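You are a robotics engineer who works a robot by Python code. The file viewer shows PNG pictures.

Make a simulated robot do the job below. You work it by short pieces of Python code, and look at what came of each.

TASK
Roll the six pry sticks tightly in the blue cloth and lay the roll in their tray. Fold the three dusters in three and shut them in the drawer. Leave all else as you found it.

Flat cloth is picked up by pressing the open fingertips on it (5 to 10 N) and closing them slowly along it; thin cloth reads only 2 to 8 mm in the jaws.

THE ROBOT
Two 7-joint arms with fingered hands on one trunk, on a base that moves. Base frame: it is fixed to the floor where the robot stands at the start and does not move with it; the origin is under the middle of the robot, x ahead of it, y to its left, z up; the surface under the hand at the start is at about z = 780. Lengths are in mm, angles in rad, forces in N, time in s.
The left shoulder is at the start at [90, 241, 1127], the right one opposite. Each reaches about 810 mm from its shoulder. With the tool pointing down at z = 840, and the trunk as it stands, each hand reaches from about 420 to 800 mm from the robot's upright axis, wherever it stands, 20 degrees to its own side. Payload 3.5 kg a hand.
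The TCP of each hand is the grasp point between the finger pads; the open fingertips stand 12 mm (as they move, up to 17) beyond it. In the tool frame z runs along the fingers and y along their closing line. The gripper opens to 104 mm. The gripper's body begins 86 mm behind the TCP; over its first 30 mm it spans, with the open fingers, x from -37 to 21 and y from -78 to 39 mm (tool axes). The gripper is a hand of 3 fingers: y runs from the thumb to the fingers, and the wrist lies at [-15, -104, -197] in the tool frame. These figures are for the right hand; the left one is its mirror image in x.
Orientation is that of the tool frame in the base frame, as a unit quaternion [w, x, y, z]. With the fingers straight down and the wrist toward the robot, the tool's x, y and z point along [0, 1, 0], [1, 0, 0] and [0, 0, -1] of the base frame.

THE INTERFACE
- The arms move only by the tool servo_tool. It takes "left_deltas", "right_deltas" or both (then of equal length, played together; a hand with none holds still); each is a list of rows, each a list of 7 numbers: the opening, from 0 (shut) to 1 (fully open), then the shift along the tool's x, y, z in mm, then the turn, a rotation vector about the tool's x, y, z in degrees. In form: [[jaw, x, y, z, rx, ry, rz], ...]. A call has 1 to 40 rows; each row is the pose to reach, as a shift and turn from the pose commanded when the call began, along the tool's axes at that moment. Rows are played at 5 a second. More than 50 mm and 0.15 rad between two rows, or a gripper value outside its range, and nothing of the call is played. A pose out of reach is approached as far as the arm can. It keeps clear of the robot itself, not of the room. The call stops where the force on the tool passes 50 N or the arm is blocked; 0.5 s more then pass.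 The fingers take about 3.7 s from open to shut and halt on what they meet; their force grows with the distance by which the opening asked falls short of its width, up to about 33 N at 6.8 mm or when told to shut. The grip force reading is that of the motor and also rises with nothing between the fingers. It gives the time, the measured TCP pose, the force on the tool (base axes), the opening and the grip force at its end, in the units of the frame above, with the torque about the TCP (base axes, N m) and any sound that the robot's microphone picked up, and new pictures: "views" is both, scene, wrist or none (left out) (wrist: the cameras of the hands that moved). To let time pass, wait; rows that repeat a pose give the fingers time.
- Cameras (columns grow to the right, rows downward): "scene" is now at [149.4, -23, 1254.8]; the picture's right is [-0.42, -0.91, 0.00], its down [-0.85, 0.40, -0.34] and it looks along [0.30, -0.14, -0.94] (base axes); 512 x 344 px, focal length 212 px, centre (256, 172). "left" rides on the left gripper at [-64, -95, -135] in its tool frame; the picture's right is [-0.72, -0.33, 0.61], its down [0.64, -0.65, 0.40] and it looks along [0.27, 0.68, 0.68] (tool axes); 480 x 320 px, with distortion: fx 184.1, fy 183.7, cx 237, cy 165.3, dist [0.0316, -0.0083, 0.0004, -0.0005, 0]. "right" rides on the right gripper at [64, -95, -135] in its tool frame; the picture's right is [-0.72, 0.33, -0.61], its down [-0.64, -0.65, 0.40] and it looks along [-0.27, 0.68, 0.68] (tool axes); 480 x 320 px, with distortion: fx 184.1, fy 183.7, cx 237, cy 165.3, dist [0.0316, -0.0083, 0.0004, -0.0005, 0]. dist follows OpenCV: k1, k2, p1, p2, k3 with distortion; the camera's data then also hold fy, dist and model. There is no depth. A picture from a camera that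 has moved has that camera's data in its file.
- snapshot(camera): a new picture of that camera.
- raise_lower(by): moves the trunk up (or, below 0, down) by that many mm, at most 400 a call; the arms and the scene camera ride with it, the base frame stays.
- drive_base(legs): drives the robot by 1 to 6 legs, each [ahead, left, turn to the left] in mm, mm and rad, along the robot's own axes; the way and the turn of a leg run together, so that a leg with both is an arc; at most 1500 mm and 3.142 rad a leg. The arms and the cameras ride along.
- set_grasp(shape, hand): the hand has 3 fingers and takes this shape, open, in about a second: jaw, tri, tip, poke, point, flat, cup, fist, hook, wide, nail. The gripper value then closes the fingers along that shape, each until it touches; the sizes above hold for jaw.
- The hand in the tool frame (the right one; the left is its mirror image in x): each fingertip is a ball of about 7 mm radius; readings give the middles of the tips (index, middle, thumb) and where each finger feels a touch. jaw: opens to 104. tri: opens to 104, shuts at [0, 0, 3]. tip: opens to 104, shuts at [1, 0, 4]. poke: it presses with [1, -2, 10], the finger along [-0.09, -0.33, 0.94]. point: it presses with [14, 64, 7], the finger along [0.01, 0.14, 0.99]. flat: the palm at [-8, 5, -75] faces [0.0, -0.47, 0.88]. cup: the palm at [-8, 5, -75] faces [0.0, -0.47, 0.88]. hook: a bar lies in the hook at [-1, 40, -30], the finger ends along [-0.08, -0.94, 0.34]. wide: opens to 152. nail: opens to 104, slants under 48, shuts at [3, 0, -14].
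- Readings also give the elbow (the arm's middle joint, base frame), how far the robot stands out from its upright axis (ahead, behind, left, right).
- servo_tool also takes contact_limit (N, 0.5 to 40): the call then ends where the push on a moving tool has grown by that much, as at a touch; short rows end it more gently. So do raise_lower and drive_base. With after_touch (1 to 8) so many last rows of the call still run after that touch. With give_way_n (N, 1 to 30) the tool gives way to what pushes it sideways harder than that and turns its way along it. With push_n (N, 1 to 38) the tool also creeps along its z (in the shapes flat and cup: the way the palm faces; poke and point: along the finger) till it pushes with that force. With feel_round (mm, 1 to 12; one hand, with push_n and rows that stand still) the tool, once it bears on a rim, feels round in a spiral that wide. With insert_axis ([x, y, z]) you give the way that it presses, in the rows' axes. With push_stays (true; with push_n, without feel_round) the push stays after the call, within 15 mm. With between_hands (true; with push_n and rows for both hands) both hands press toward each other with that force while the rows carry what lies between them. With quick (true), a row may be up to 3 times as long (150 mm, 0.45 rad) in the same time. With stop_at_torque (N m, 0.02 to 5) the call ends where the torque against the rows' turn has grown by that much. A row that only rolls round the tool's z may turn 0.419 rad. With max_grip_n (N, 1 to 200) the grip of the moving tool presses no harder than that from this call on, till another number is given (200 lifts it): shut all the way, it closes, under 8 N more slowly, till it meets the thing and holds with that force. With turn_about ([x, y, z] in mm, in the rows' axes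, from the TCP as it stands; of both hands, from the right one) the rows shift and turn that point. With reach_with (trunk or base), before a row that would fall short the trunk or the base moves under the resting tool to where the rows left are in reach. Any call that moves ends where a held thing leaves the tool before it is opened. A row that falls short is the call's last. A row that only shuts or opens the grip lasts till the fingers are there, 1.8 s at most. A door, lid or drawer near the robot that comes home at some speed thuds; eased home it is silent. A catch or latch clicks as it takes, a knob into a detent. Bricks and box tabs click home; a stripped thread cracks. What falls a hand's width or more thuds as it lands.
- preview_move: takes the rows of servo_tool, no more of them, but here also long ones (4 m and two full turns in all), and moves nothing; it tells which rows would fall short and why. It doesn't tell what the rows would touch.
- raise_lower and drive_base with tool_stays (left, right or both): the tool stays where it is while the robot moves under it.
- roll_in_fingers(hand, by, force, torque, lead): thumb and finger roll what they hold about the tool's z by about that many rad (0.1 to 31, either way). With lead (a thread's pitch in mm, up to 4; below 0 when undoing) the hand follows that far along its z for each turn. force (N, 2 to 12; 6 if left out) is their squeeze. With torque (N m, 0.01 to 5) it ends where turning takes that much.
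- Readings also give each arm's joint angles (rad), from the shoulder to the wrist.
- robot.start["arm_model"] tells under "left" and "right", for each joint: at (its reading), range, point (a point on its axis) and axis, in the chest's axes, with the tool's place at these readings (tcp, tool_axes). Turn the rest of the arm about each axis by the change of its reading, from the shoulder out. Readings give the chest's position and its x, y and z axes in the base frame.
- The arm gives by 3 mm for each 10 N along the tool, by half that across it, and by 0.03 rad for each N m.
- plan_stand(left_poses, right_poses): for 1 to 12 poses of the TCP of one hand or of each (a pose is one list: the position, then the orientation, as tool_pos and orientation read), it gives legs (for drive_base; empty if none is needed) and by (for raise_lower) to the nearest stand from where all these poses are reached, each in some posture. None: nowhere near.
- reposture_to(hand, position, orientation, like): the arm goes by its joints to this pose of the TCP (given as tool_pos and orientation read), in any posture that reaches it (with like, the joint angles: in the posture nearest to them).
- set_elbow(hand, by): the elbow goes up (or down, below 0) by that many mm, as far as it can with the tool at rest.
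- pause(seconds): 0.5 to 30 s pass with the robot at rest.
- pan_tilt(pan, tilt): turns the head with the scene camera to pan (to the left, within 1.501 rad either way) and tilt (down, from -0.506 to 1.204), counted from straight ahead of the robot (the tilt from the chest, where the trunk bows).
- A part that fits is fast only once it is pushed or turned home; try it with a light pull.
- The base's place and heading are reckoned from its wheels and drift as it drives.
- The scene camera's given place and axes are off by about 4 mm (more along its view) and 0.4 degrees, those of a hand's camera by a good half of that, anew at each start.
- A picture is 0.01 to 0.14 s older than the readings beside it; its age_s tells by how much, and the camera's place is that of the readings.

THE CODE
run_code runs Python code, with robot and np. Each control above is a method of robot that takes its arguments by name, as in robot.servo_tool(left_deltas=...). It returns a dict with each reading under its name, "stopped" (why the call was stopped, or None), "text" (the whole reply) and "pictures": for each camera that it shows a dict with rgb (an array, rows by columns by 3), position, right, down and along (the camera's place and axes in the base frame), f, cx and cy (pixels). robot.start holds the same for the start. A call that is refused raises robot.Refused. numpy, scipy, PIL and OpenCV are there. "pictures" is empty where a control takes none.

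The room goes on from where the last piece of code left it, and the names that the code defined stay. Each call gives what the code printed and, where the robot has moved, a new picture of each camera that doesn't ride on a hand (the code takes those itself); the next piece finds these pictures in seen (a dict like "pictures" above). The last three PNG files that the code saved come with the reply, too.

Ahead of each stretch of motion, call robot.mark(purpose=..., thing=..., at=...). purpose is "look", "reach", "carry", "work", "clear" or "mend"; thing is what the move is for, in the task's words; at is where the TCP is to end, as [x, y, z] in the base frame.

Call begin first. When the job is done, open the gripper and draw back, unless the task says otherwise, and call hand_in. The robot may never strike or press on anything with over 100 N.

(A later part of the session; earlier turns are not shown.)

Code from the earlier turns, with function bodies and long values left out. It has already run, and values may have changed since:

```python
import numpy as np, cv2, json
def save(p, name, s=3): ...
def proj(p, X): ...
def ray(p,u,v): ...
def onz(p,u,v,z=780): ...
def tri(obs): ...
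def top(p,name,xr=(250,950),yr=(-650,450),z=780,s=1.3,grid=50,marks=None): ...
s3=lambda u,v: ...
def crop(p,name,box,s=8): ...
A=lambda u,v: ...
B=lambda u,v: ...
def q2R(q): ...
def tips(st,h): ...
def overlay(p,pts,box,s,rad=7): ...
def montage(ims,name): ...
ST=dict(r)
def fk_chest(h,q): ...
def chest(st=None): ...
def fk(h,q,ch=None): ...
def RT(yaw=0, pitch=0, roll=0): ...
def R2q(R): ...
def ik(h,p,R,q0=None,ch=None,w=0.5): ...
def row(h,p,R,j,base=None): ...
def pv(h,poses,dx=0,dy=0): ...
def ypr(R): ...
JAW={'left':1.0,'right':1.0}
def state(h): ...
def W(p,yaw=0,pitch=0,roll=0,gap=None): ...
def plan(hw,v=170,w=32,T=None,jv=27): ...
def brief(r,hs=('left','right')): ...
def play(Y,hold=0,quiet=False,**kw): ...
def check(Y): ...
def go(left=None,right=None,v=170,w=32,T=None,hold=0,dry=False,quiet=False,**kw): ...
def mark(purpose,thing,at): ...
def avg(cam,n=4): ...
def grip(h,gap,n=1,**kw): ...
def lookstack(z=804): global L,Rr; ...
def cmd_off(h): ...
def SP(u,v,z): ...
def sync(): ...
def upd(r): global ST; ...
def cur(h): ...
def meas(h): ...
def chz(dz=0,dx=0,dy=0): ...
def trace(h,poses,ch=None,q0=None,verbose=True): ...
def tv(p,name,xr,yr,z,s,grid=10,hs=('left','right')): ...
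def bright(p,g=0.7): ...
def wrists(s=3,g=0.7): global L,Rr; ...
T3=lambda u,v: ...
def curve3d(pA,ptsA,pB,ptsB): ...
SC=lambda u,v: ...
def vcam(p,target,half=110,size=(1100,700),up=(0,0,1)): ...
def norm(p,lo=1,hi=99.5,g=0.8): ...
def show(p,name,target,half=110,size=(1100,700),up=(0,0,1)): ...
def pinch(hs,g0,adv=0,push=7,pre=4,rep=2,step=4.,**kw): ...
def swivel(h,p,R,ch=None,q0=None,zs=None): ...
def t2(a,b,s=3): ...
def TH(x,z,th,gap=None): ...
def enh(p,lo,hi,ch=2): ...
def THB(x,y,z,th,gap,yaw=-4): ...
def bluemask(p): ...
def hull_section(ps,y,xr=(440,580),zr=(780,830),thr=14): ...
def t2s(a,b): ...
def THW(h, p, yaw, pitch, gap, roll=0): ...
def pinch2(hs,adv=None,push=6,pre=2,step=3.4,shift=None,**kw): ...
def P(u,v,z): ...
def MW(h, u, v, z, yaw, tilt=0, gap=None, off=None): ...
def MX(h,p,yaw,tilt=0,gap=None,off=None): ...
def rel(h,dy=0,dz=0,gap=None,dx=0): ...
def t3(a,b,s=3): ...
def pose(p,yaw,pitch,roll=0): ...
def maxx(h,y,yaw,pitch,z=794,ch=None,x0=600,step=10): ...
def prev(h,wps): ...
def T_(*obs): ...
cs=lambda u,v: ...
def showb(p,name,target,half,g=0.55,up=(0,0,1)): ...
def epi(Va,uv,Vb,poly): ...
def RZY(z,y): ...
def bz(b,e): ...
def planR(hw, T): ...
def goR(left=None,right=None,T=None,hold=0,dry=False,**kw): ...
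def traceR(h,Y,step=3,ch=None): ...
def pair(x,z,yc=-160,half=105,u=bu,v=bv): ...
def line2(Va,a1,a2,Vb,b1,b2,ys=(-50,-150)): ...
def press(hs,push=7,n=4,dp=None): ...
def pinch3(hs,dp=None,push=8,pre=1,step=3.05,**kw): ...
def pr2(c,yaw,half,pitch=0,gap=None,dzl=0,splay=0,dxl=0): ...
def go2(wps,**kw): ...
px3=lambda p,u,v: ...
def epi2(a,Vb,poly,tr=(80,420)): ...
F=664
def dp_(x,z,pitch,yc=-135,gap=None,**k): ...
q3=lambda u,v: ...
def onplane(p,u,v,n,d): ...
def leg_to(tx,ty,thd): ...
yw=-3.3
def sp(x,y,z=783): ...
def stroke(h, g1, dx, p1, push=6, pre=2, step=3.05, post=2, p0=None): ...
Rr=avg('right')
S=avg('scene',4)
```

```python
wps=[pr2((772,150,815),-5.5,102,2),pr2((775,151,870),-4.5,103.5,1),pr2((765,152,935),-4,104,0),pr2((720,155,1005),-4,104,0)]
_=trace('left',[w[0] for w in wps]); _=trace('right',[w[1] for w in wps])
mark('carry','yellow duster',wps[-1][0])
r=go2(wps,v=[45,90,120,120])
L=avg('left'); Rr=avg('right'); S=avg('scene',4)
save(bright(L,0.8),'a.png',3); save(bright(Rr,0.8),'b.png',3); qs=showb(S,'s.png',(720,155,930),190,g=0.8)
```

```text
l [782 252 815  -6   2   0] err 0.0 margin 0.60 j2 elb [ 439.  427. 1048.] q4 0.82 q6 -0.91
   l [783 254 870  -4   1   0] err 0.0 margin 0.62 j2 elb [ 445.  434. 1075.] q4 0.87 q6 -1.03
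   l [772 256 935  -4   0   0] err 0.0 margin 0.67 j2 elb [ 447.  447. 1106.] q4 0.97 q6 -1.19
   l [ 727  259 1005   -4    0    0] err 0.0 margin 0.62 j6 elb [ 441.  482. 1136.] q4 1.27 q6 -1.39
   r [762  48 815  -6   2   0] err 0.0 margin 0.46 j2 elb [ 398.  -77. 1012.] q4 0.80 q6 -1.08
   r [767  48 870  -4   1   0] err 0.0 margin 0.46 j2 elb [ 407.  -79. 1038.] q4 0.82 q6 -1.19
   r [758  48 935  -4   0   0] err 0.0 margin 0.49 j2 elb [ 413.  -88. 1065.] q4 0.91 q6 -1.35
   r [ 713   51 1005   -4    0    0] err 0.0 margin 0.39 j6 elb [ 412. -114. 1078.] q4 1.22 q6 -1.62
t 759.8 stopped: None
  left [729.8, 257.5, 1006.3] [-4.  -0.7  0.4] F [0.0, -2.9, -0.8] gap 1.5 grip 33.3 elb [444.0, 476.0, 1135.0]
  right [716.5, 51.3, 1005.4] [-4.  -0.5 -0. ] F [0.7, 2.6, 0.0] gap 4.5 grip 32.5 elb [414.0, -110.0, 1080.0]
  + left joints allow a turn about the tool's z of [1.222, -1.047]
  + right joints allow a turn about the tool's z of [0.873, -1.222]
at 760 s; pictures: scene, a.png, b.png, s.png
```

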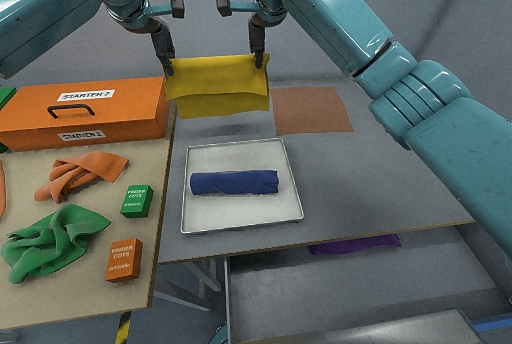

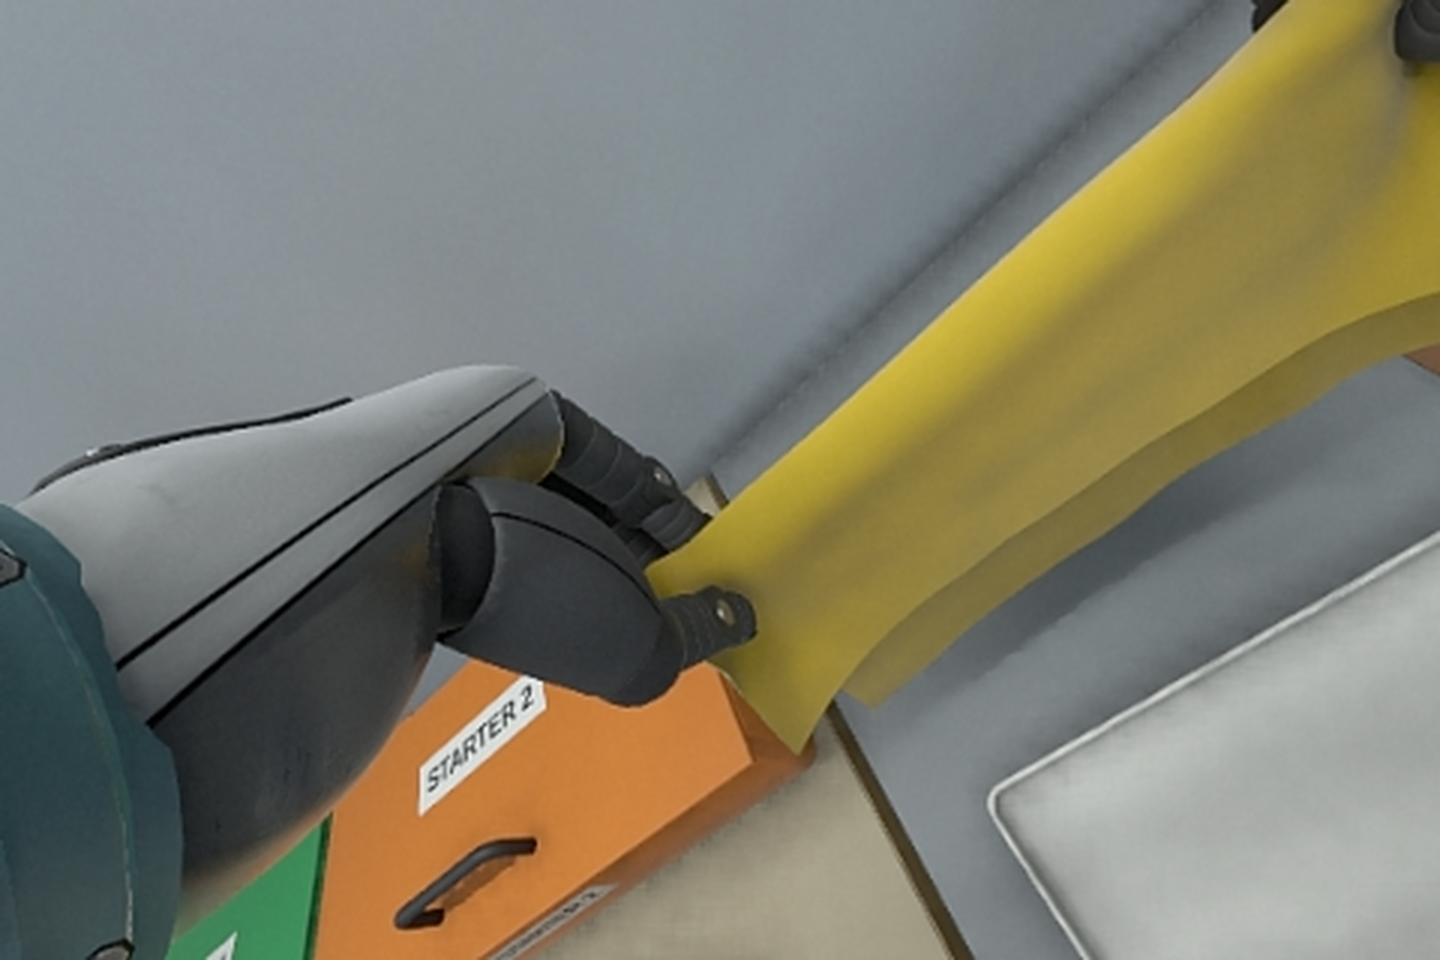

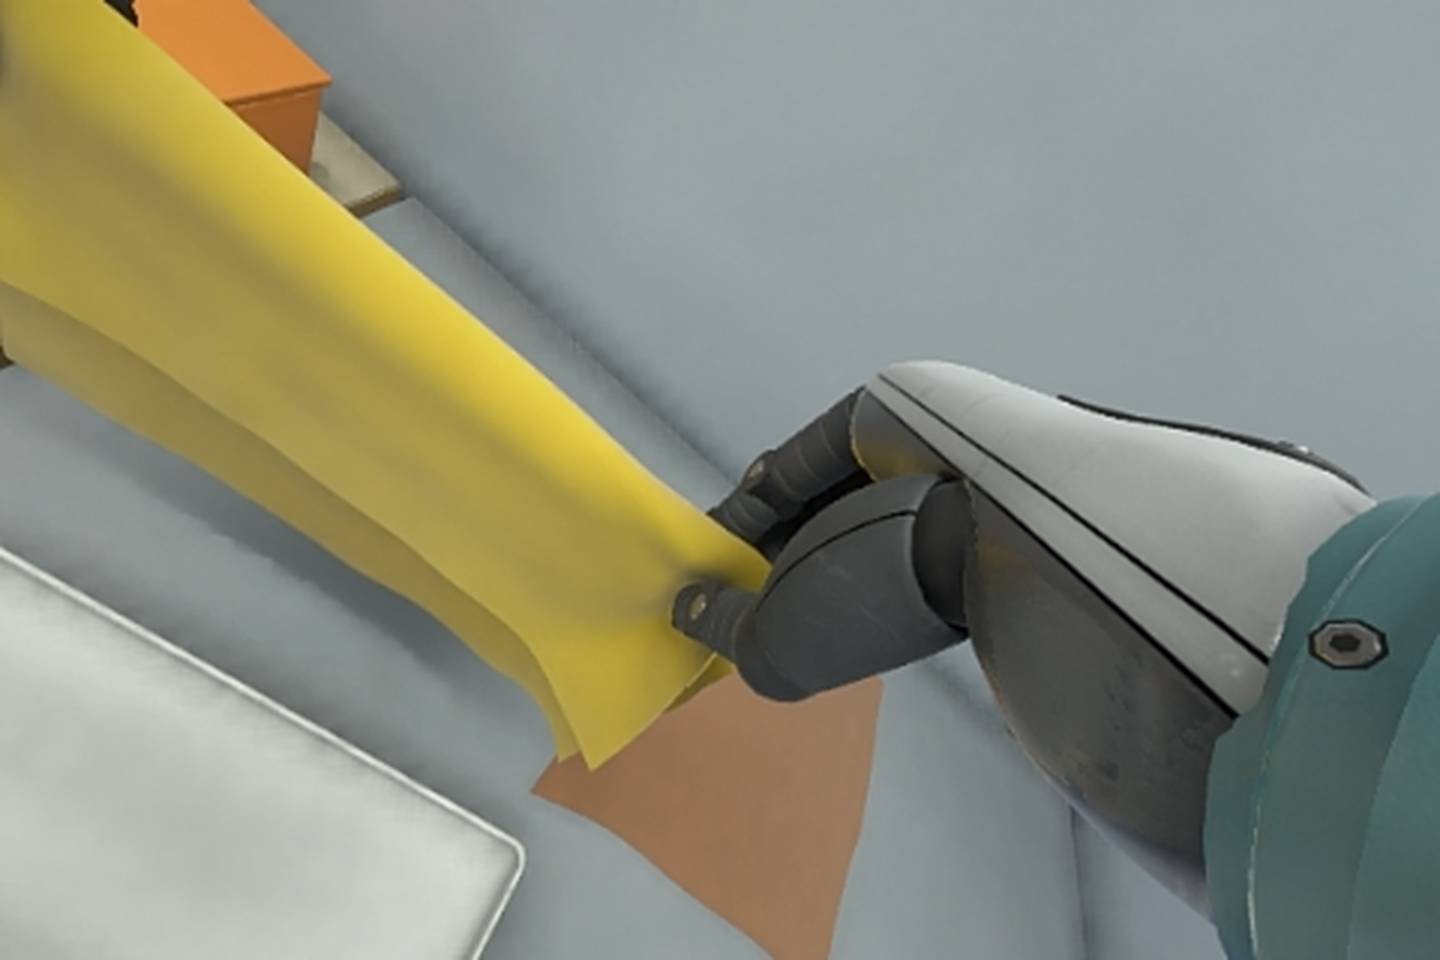

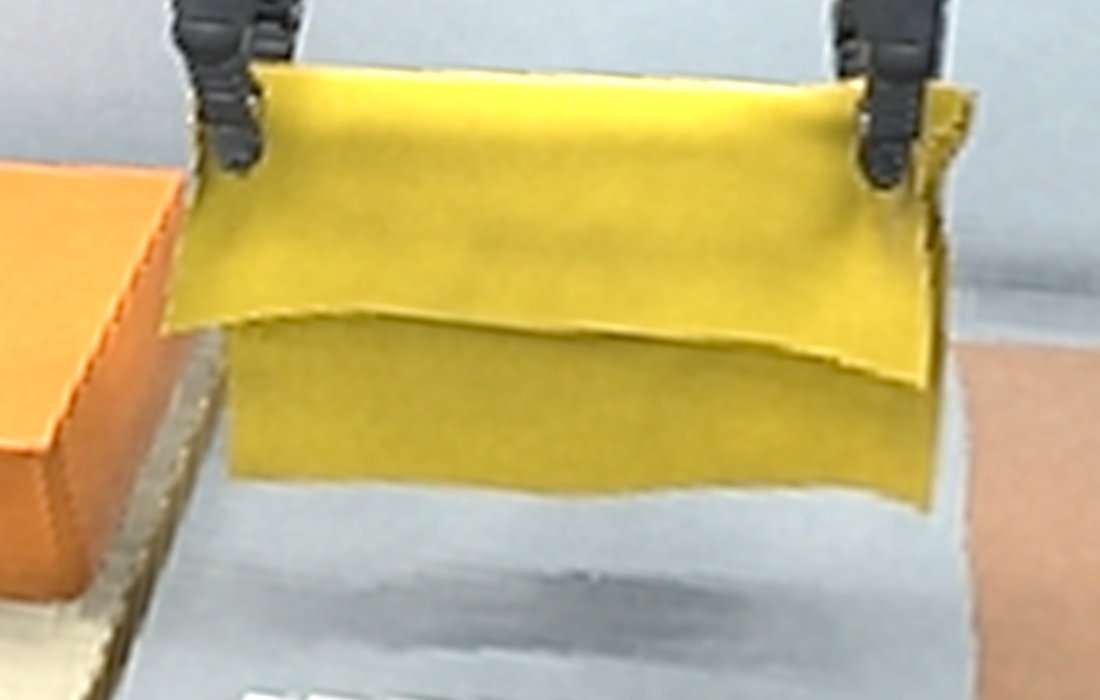

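```python
print('flapL',T_(px3(L,797,752),(qs,(165,333))),'longL',T_(px3(L,873,708),(qs,(230,478))),T_(px3(L,873,708),px3(Rr,5,360)))
print('flapR',T_(px3(Rr,590,770),(qs,(922,388))),'longR',T_(px3(Rr,560,762),(qs,(930,510))))
fl=[(165,333),(260,318),(350,310),(450,320),(560,330),(700,337),(780,345),(850,365),(922,388)]
lo=[(230,478),(400,483),(560,494),(700,490),(800,486),(880,492),(930,510)]
for a in [(900,620),(1010,540),(1150,445),(1330,335)]: print('flap',epi2((L,q3(*a)),qs,fl))
for a in [(1000,605),(1120,520),(1290,410)]: print('long',epi2((L,q3(*a)),qs,lo))
for a in [(800,440),(1000,275),(1200,90)]: print('crest',epi2((L,q3(*a)),qs,[(255,63),(500,72),(800,88),(860,80)]))
print(ST['left_fingertips'],ST['right_fingertips'],ST['robot x, y, heading'])
```

```text
flapL (array([704.1, 284.7, 948.8]), [2.0, 2.0]) longL (array([727.4, 274.6, 869.1]), [1.9, 1.9]) (array([730.4, 280.1, 856.5]), [1.4, 1.4])
flapR (array([676.7,  35.5, 944.3]), [0.4, 0.4]) longR (array([689. ,  23.7, 883.8]), [0.1, 0.1])
flap (array([718.1, 228. , 947.2]), 0.1)
flap (array([716.9, 182.2, 943.7]), 0.0)
flap (array([713.2, 132.5, 941.7]), 0.4)
flap (array([705.6,  83.2, 942.1]), 0.0)
long (array([730.6, 199.9, 862.6]), 0.3)
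long (array([728.6, 138.3, 860.1]), 0.0)
long (array([719. ,  72.5, 870.4]), 0.1)
crest (array([ 741.3,  206.2, 1026.4]), 0.3)
crest (array([ 733.6,  144.5, 1026.8]), 0.2)
crest (array([ 736.1,   88.8, 1022.3]), 0.1)
[[-6.4, 8.0, 4.0], [10.2, 5.1, 2.9], [-1.5, -4.6, 0.5]] [[5.2, 9.4, 2.4], [-11.0, 6.2, 2.8], [0.2, -1.5, -0.3]] [42.1, 175.8, -0.059]
at 760 s; pictures: none, as the robot has not moved
```

```python
HH=101.5
wps=[pr2((660,150,1005),-4,101.5,2),pr2((575,144,1000),-4,101.5,6)]
_=trace('left',[w[0] for w in wps]); _=trace('right',[w[1] for w in wps])
mark('carry','yellow duster',(310,160,1000))
r=go2(wps,v=130)
lg=leg_to(-228,98,-4.7); print(lg)
r=upd(robot.drive_base(legs=[lg])); brief(r); print(r['robot x, y, heading'])
S=avg('scene',4); top(S,'s.png',(50,450),(-520,300),751,1.4,50); wrists()
```

```text
l [ 667  251 1005   -4    2    0] err 0.0 margin 0.49 j6 elb [ 434.  514. 1126.] q4 1.64 q6 -1.52
   l [ 582  245 1000   -4    6    0] err 0.0 margin 0.33 j6 elb [ 424.  538. 1118.] q4 2.06 q6 -1.68
   r [ 653   49 1005   -4    2    0] err 0.0 margin 0.22 j6 elb [ 400. -148. 1048.] q4 1.62 q6 -1.79
   r [ 568   43 1000   -4    6    0] err 0.0 margin 0.03 j6 elb [ 379. -179. 1018.] q4 2.07 q6 -1.98
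t 762.5 stopped: None
  left [583.1, 245.5, 999.2] [-4.   5.9 -0.4] F [-0.1, -0.4, -0.4] gap 1.5 grip 33.0 elb [423.0, 540.0, 1121.0]
  right [568.1, 42.9, 1000.9] [-4.1  5.8 -0.2] F [0.0, -0.1, 0.0] gap 3.0 grip 32.5 elb [380.0, -195.0, 1044.0]
  + left joints allow a turn about the tool's z of [3.84, -2.269]
  + right joints allow a turn about the tool's z of [2.269, -3.84]
[-263.9530490179944, -96.63917491232652, -0.023030474843733495]
t 764.8 stopped: None
  left [320.1, 161.3, 999.4] [-4.9  5.9 -0.3] F [-0.5, -0.7, -0.5] gap 1.5 grip 32.9 elb [165.0, 459.0, 1121.0]
  right [302.8, -41.3, 1001.0] [-4.9  5.8 -0.2] F [0.1, -0.2, 0.2] gap 0.9 grip 33.1 elb [112.0, -276.0, 1044.0]
[-219.4, 105.5, -0.077]
at 765 s; pictures: scene, s.png, a.png, b.png
```

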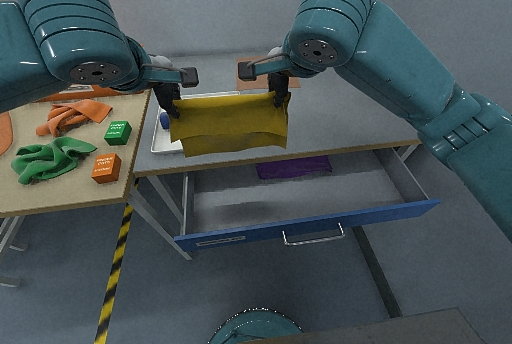

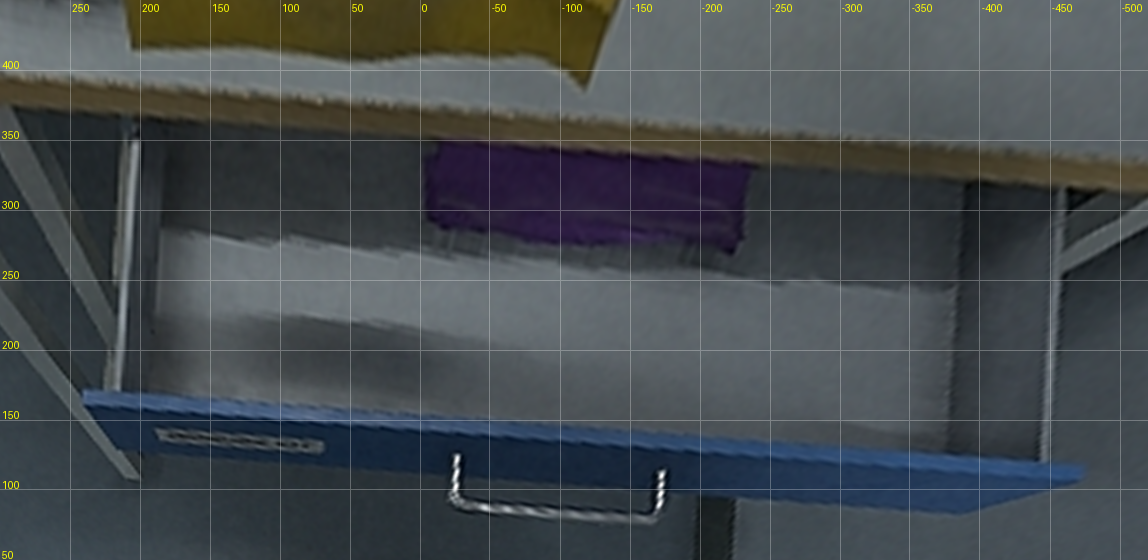

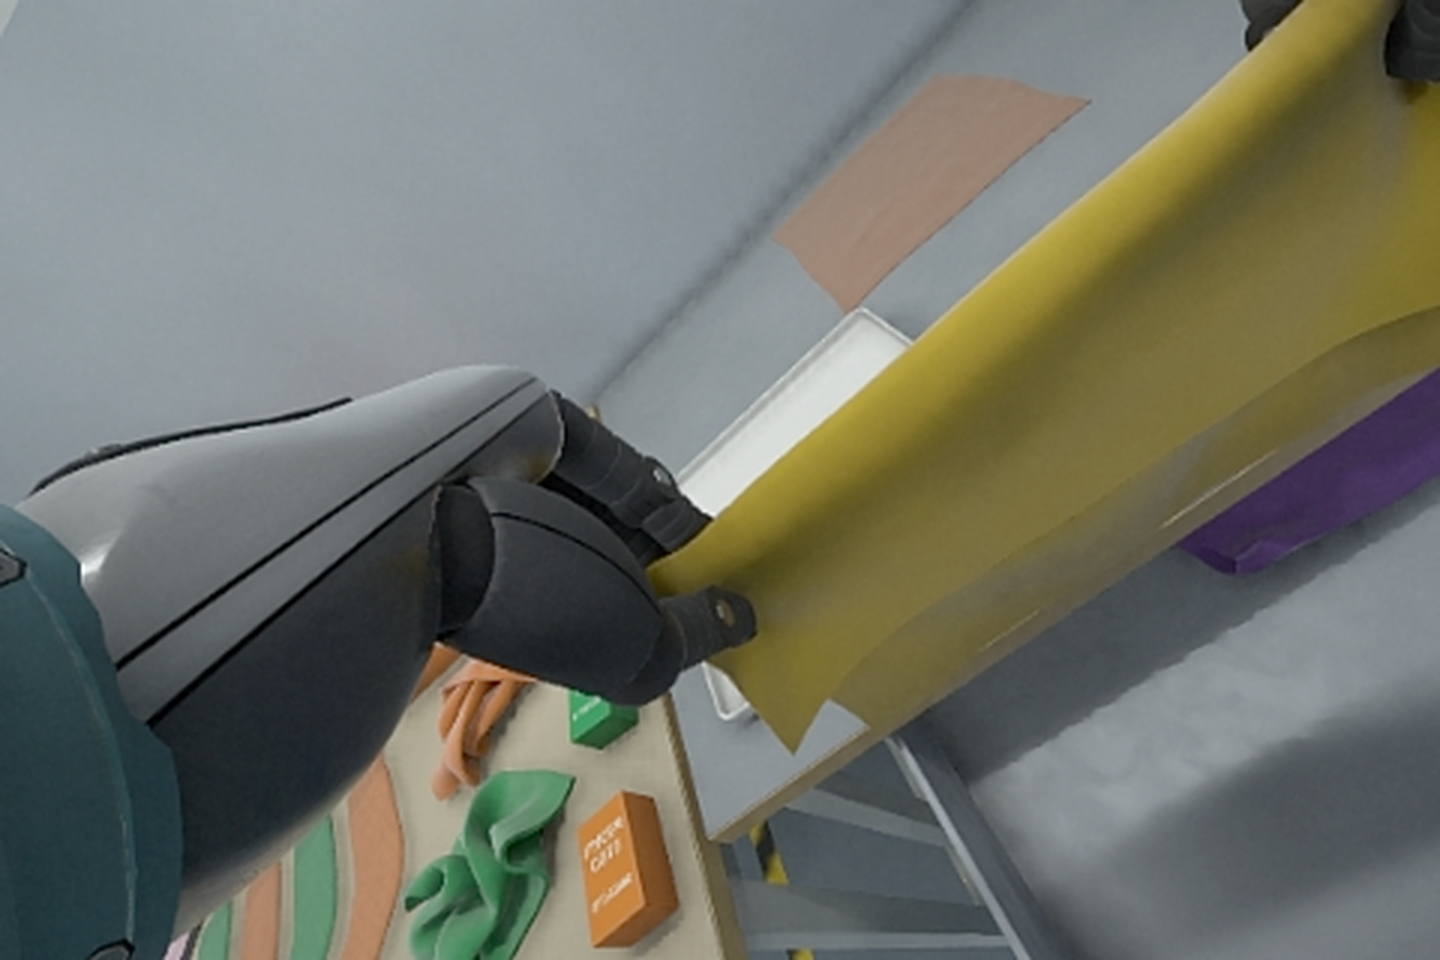

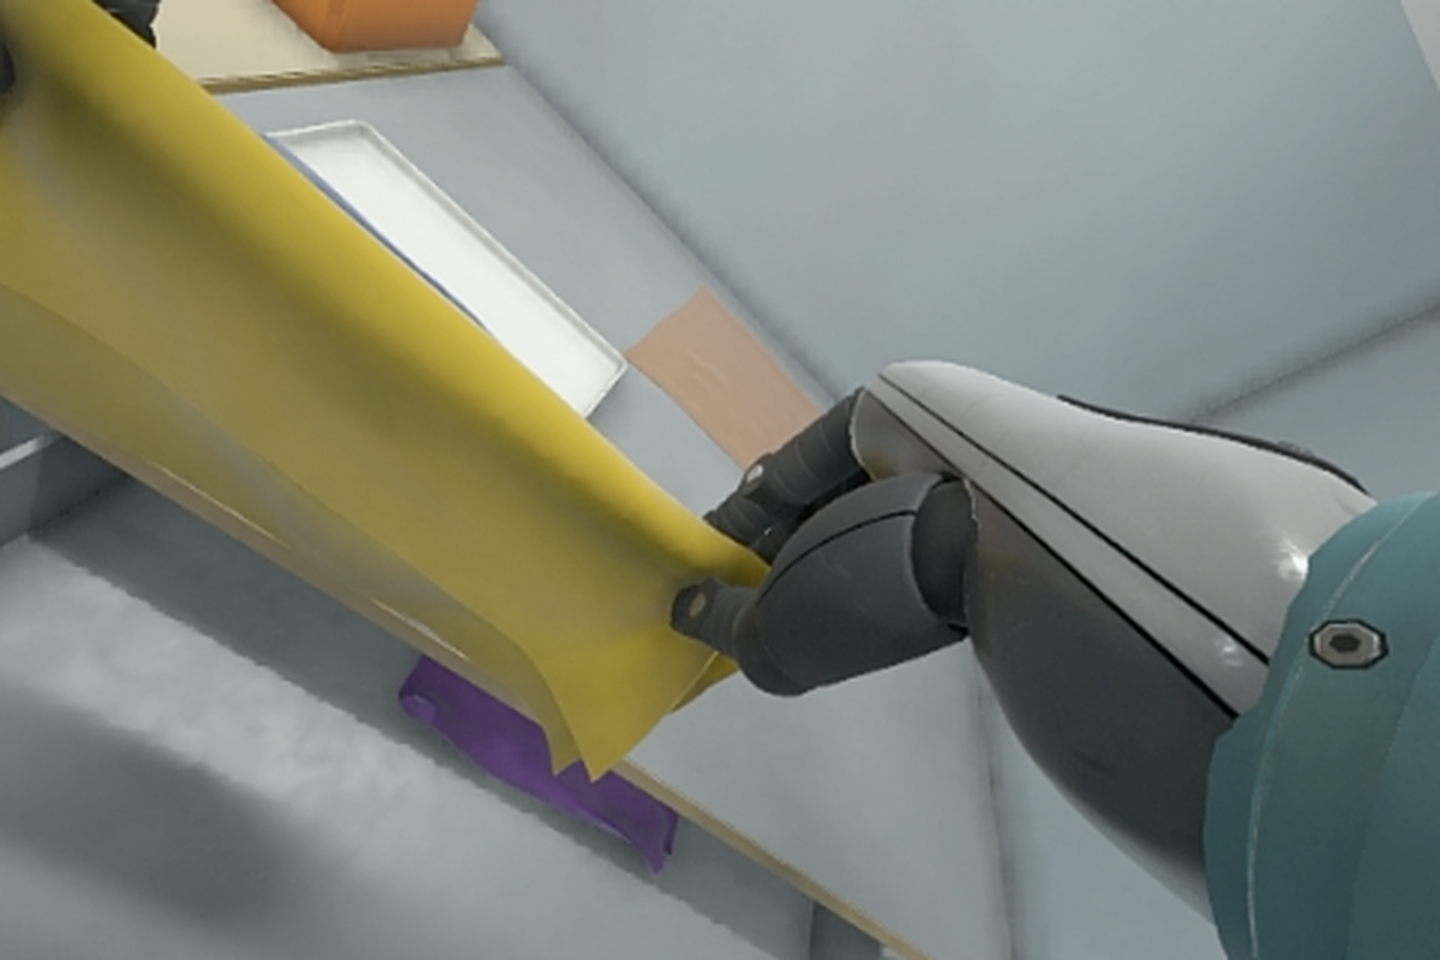

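```python
YW=-4.7; YC=55; x0=230
wps=[dp_(262,F+250,8,YC),dp_(x0-6,F+162,8,YC),dp_(x0+2,F+140,10,YC),dp_(x0+38,F+104,20,YC),dp_(x0+70,F+72,32,YC)]
_=trace('left',[w[0] for w in wps]); _=trace('right',[w[1] for w in wps])
mark('work','yellow duster',wps[-1][0])
r=go2(wps,v=[130,110,60,70,70],w=25)
L=avg('left'); Rr=avg('right'); S=avg('scene',4)
qa=showb(L,'a.png',(285,125,685),110,g=0.7); qb=showb(Rr,'b.png',(270,-15,685),110,g=0.7); top(S,'s.png',(150,400),(-120,240),666,3,20)
```

```text
l [270 155 914  -5   8   0] err 0.0 margin 0.24 j4 elb [ 160.  459. 1072.] q4 2.27 q6 -1.70
   l [232 158 826  -5   8   0] err 0.0 margin 0.20 j4 elb [ 144.  461. 1020.] q4 2.31 q6 -1.68
   l [240 158 804  -5  10   0] err 0.0 margin 0.26 j4 elb [ 140.  460. 1010.] q4 2.26 q6 -1.63
   l [276 155 768  -5  20   0] err 0.0 margin 0.42 j4 elb [133. 453. 989.] q4 2.09 q6 -1.53
   l [308 152 736  -5  32   0] err 0.0 margin 0.53 j6 elb [126. 437. 965.] q4 1.88 q6 -1.47
   r [254 -47 914  -5   8   0] err 0.0 margin 0.16 j6 elb [  69. -306.  991.] q4 2.31 q6 -1.85
   r [216 -44 826  -5   8   0] err 0.0 margin 0.17 j4 elb [  29. -317.  951.] q4 2.35 q6 -1.73
   r [224 -45 804  -5  10   0] err 0.0 margin 0.22 j4 elb [  21. -318.  944.] q4 2.29 q6 -1.65
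   r [260 -48 768  -5  20   0] err 0.0 margin 0.38 j4 elb [   9. -316.  931.] q4 2.13 q6 -1.46
   r [292 -50 736  -5  32   0] err 0.0 margin 0.60 j4 elb [   1. -304.  915.] q4 1.91 q6 -1.31
t 770.1 stopped: None
  left [308.8, 151.9, 736.6] [-4.8 32.   0.1] F [-0.6, -0.7, 0.3] gap 1.5 grip 33.0 elb [125.0, 437.0, 965.0]
  right [291.6, -50.2, 736.1] [-4.4 32.  -0.1] F [0.7, 0.5, 0.1] gap 0.6 grip 33.2 elb [11.0, -305.0, 925.0]
  + left joints allow a turn about the tool's z of [5.934, -2.094]
  + right joints allow a turn about the tool's z of [2.269, -1.92]
at 770 s; pictures: scene, a.png, b.png, s.png
```

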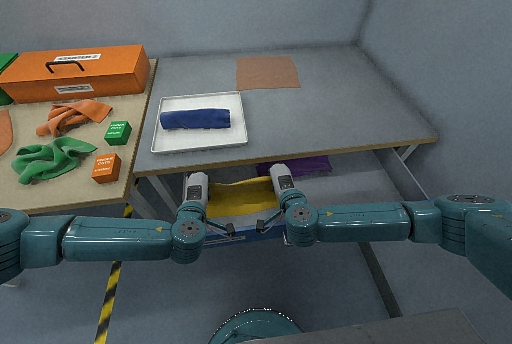

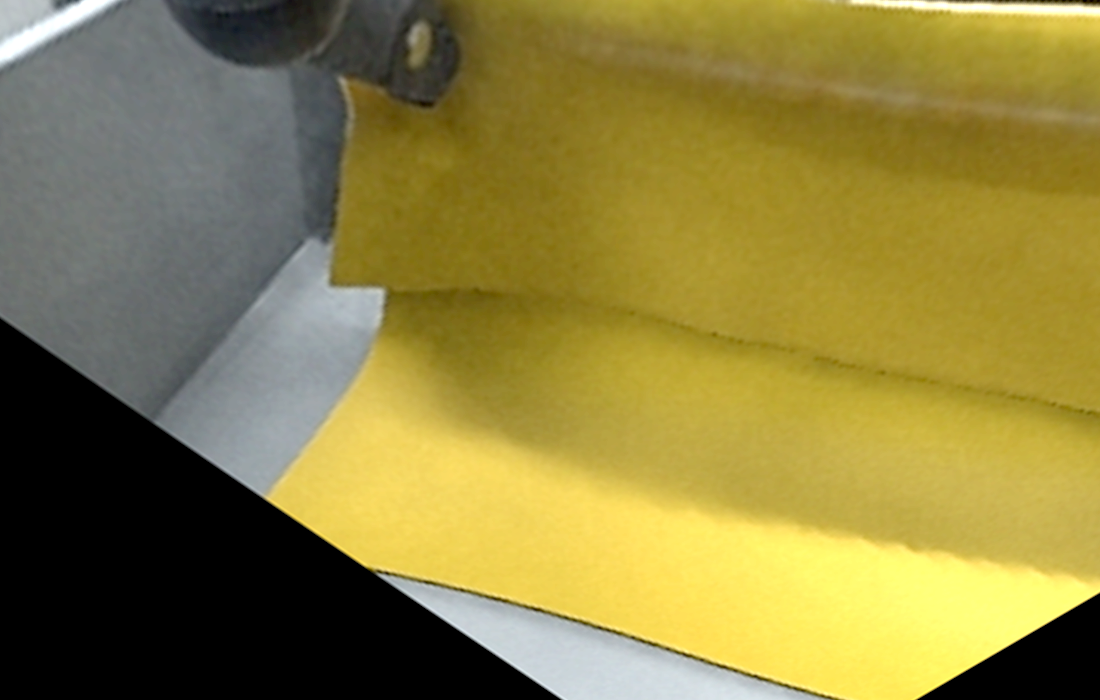

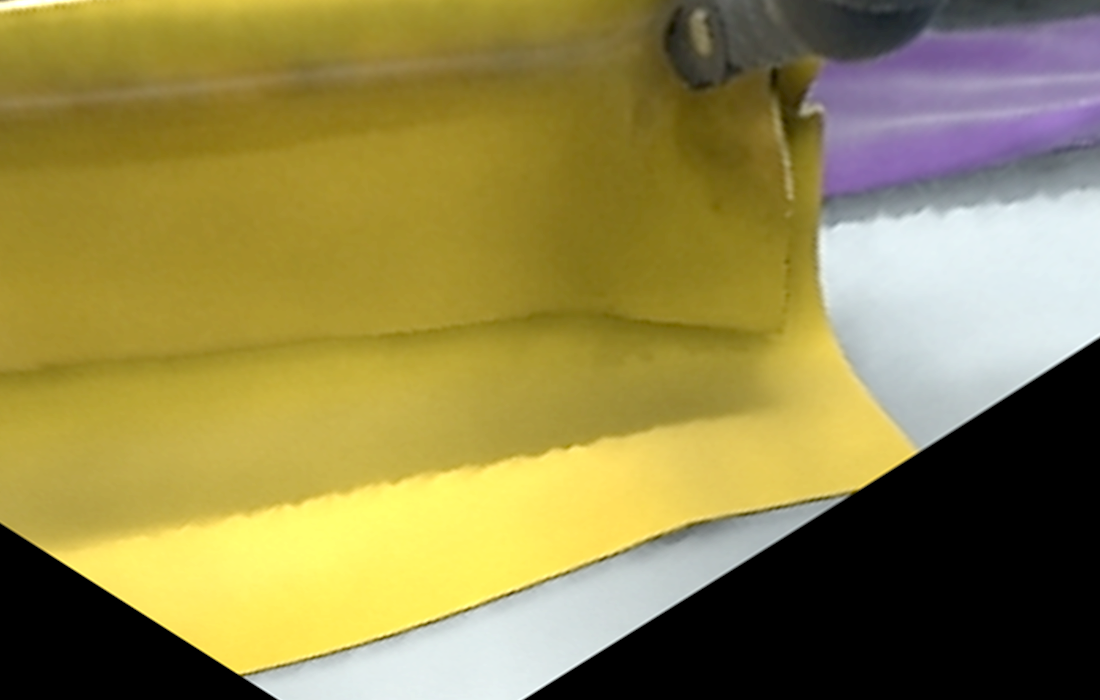

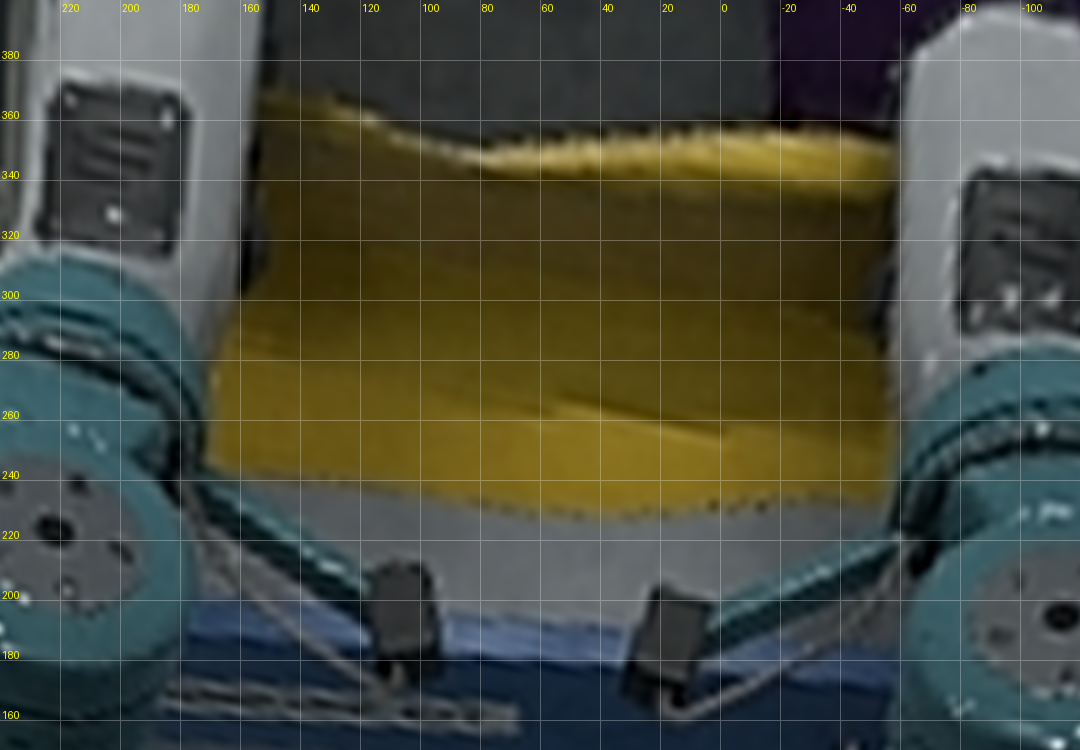

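```python
def ondist(p,uv,c,d):
    o=np.array(p['position']); r_=ray(p,*uv); r_=r_/np.linalg.norm(r_); b=r_@(np.array(c)-o); h2=d*d-(np.linalg.norm(np.array(c)-o)**2-b*b)
    return [(o+(b+s*np.sqrt(max(h2,0)))*r_).round(0) for s in (-1,1)]
print('L',ondist(qa,(330,285),ST['left_tool_pos'],68.5),'R',ondist(qb,(782,332),ST['right_tool_pos'],74.5))
nv=np.array([np.sin(np.radians(4.7)),np.cos(np.radians(4.7)),0]); pL=np.array(ST['left_tool_pos']); pR=np.array(ST['right_tool_pos'])
print('L edge',[onplane(qa,*a,nv,nv@pL+26).round(0) for a in [(330,285),(340,200),(350,110)]])
print('R edge',[onplane(qb,*a,nv,nv@pR-19).round(0) for a in [(782,332),(790,200),(775,100)]])
print('L long',[onplane(qa,*a,nv,nv@pL+19).round(0) for a in [(385,295),(375,350),(330,420),(270,495)]])
print('R long',[onplane(qb,*a,nv,nv@pR-30).round(0) for a in [(822,120),(820,240),(835,340),(880,410),(917,452)]])
for z in (672,678,684): print(z,'mid',onz(qa,880,372,z).round(0),onz(qb,10,372,z).round(0),onz(qb,560,313,z).round(0),onz(qa,480,290,z).round(0))
print('bottom edge',[onz(qa,*a,665.5).round(0) for a in [(375,572),(800,688)]],[onz(qb,*a,665.5).round(0) for a in [(245,674),(690,525),(858,490)]])
```

```text
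L [array([241., 147., 730.]), array([310., 183., 675.])] R [array([220., -32., 725.]), array([279., -75., 667.])]
L edge [array([302., 179., 682.]), array([313., 178., 697.]), array([323., 177., 714.])]
R edge [array([268., -67., 678.]), array([276., -68., 706.]), array([290., -69., 722.])]
L long [array([313., 171., 672.]), array([304., 171., 662.]), array([280., 173., 662.]), array([255., 175., 665.])]
R long [array([288., -80., 716.]), array([278., -79., 693.]), array([263., -78., 677.]), array([243., -76., 675.]), array([230., -75., 677.])]
672 mid [306.  56. 672.] [313.  94. 672.] [296. -26. 672.] [319. 149. 672.]
678 mid [299.  58. 678.] [305.  91. 678.] [289. -23. 678.] [311. 146. 678.]
684 mid [292.  60. 684.] [297.  88. 684.] [282. -21. 684.] [303. 144. 684.]
bottom edge [array([241., 149., 666.]), array([232.,  74., 666.])] [array([230.,  51., 666.]), array([235., -32., 666.]), array([233., -67., 666.])]
at 770 s; pictures: none, as the robot has not moved
```

```python
def lr(xl,zl,pl_,xr,zr,pr_,yl=152,yr=-50.4,xl0=308.8,xr0=291.6,gap=None):
    t=np.tan(np.radians(4.7))
    return W((xl,yl-(xl-xl0)*t,F+zl),YW,pl_,0,gap=gap),W((xr,yr-(xr-xr0)*t,F+zr),YW,pr_,0,gap=gap)
wps=[lr(314,63,35,303,68,39),lr(302,55,34,285,62,37),lr(286,43,29,268,50,31),lr(274,31,21,256,35,22),lr(268,22,14,250,23,14)]
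mark('work','yellow duster',wps[-1][0])
r=go2(wps,v=40,w=18)
L=avg('left'); Rr=avg('right'); S=avg('scene',4)
qa=showb(L,'a.png',(275,125,680),95,g=0.7); qb=showb(Rr,'b.png',(260,-20,680),95,g=0.7); top(S,'s.png',(150,400),(-120,240),672,3,20)
```

```text
t 773.3 stopped: None
  left [267.8, 155.7, 686.4] [-4.6 14.2 -0. ] F [-0.3, -0.4, 0.1] gap 1.5 grip 33.2 elb [121.0, 441.0, 961.0]
  right [250.1, -46.6, 687.0] [-5.1 14.1 -0.1] F [0.3, -0.3, 0.4] gap 0.6 grip 32.9 elb [9.0, -304.0, 921.0]
  + left joints allow a turn about the tool's z of [6.109, -1.745]
  + right joints allow a turn about the tool's z of [1.745, -1.745]
at 773 s; pictures: scene, a.png, b.png, s.png
```

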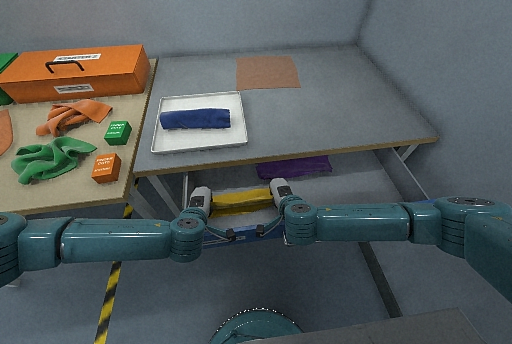

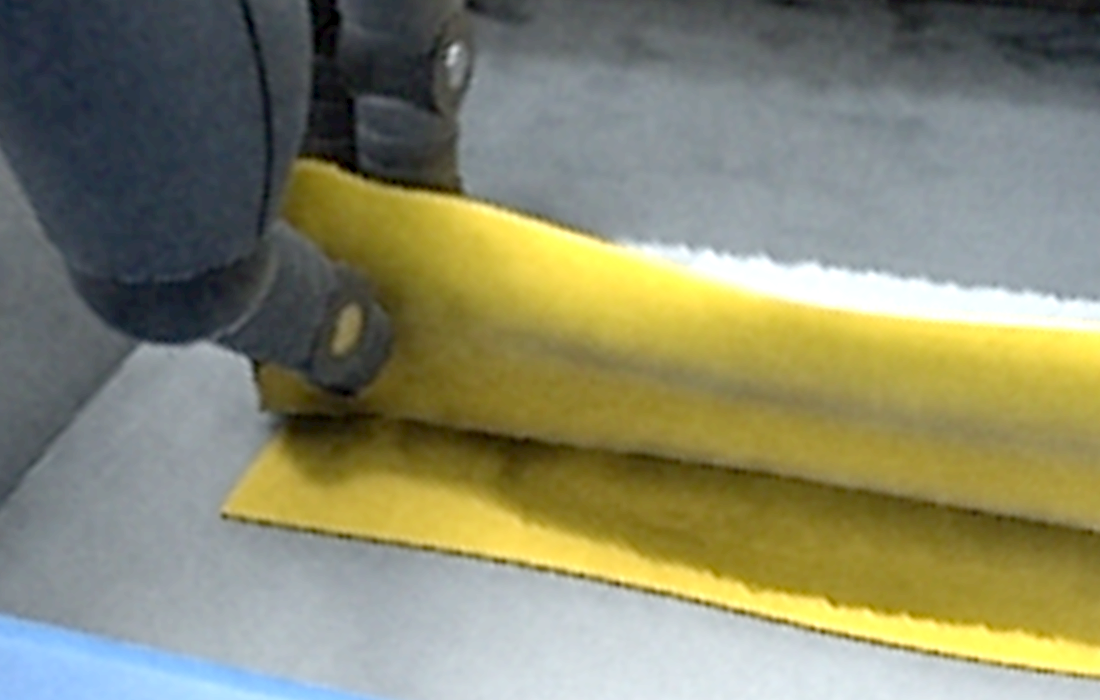

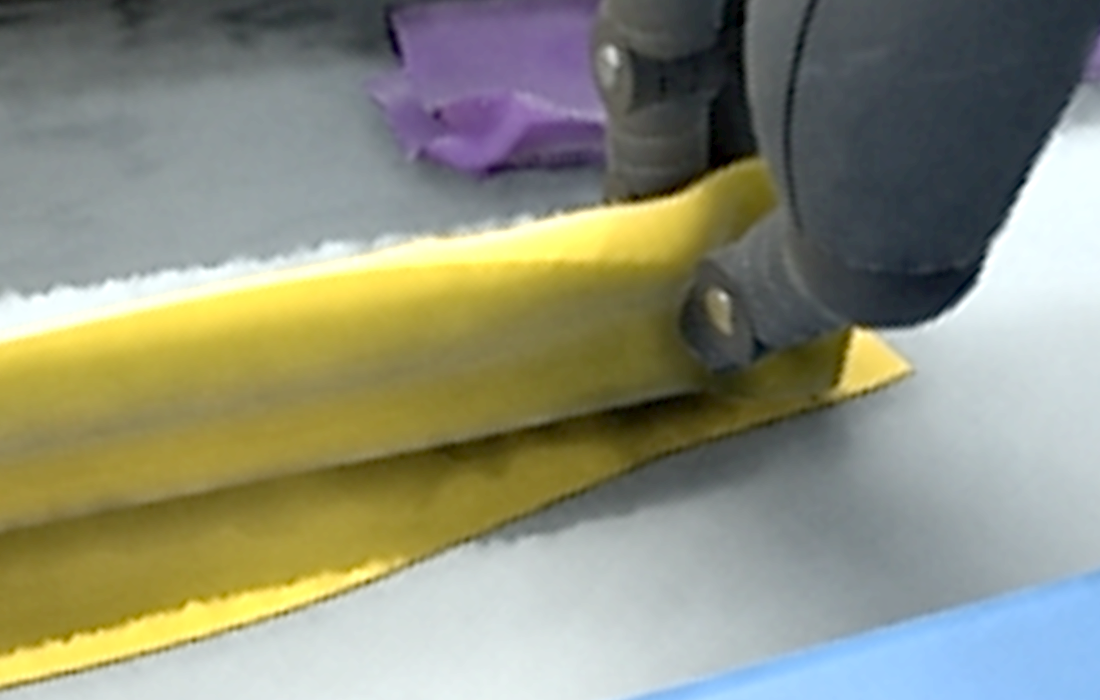

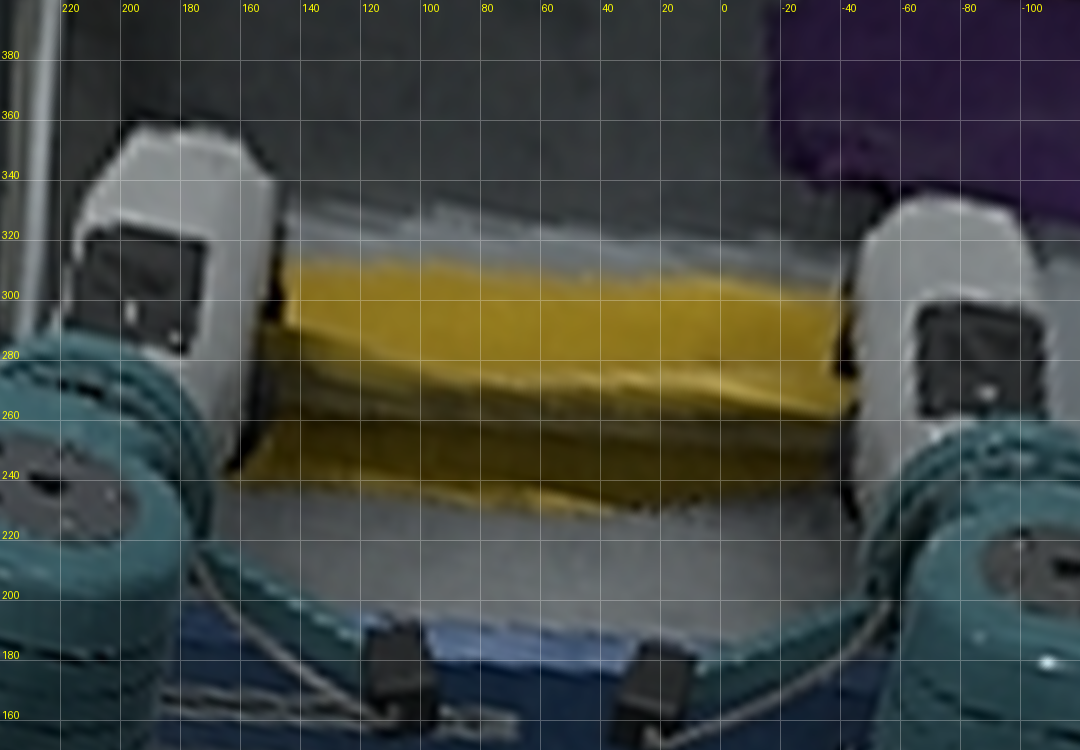

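```python
print(onz(qb,835,390,667).round(0),onz(qb,912,371,666).round(0),onz(qb,700,398,668).round(0),onz(qb,300,470,668).round(0),onz(qa,262,410,668).round(0),onz(qa,700,465,668).round(0),onz(qa,222,517,666).round(0))
qa2=showb(L,'a.png',(262,165,675),40,g=0.5); qb2=showb(Rr,'b.png',(245,-58,675),40,g=0.5)
showb(S,'s.png',(265,-40,680),70,g=0.6)
```

```text
[245. -70. 667.] [246. -88. 666.] [251. -46. 668.] [259.  25. 668.] [264. 175. 668.] [264.  97. 668.] [241. 173. 666.]
at 773 s; pictures: a.png, b.png, s.png
```

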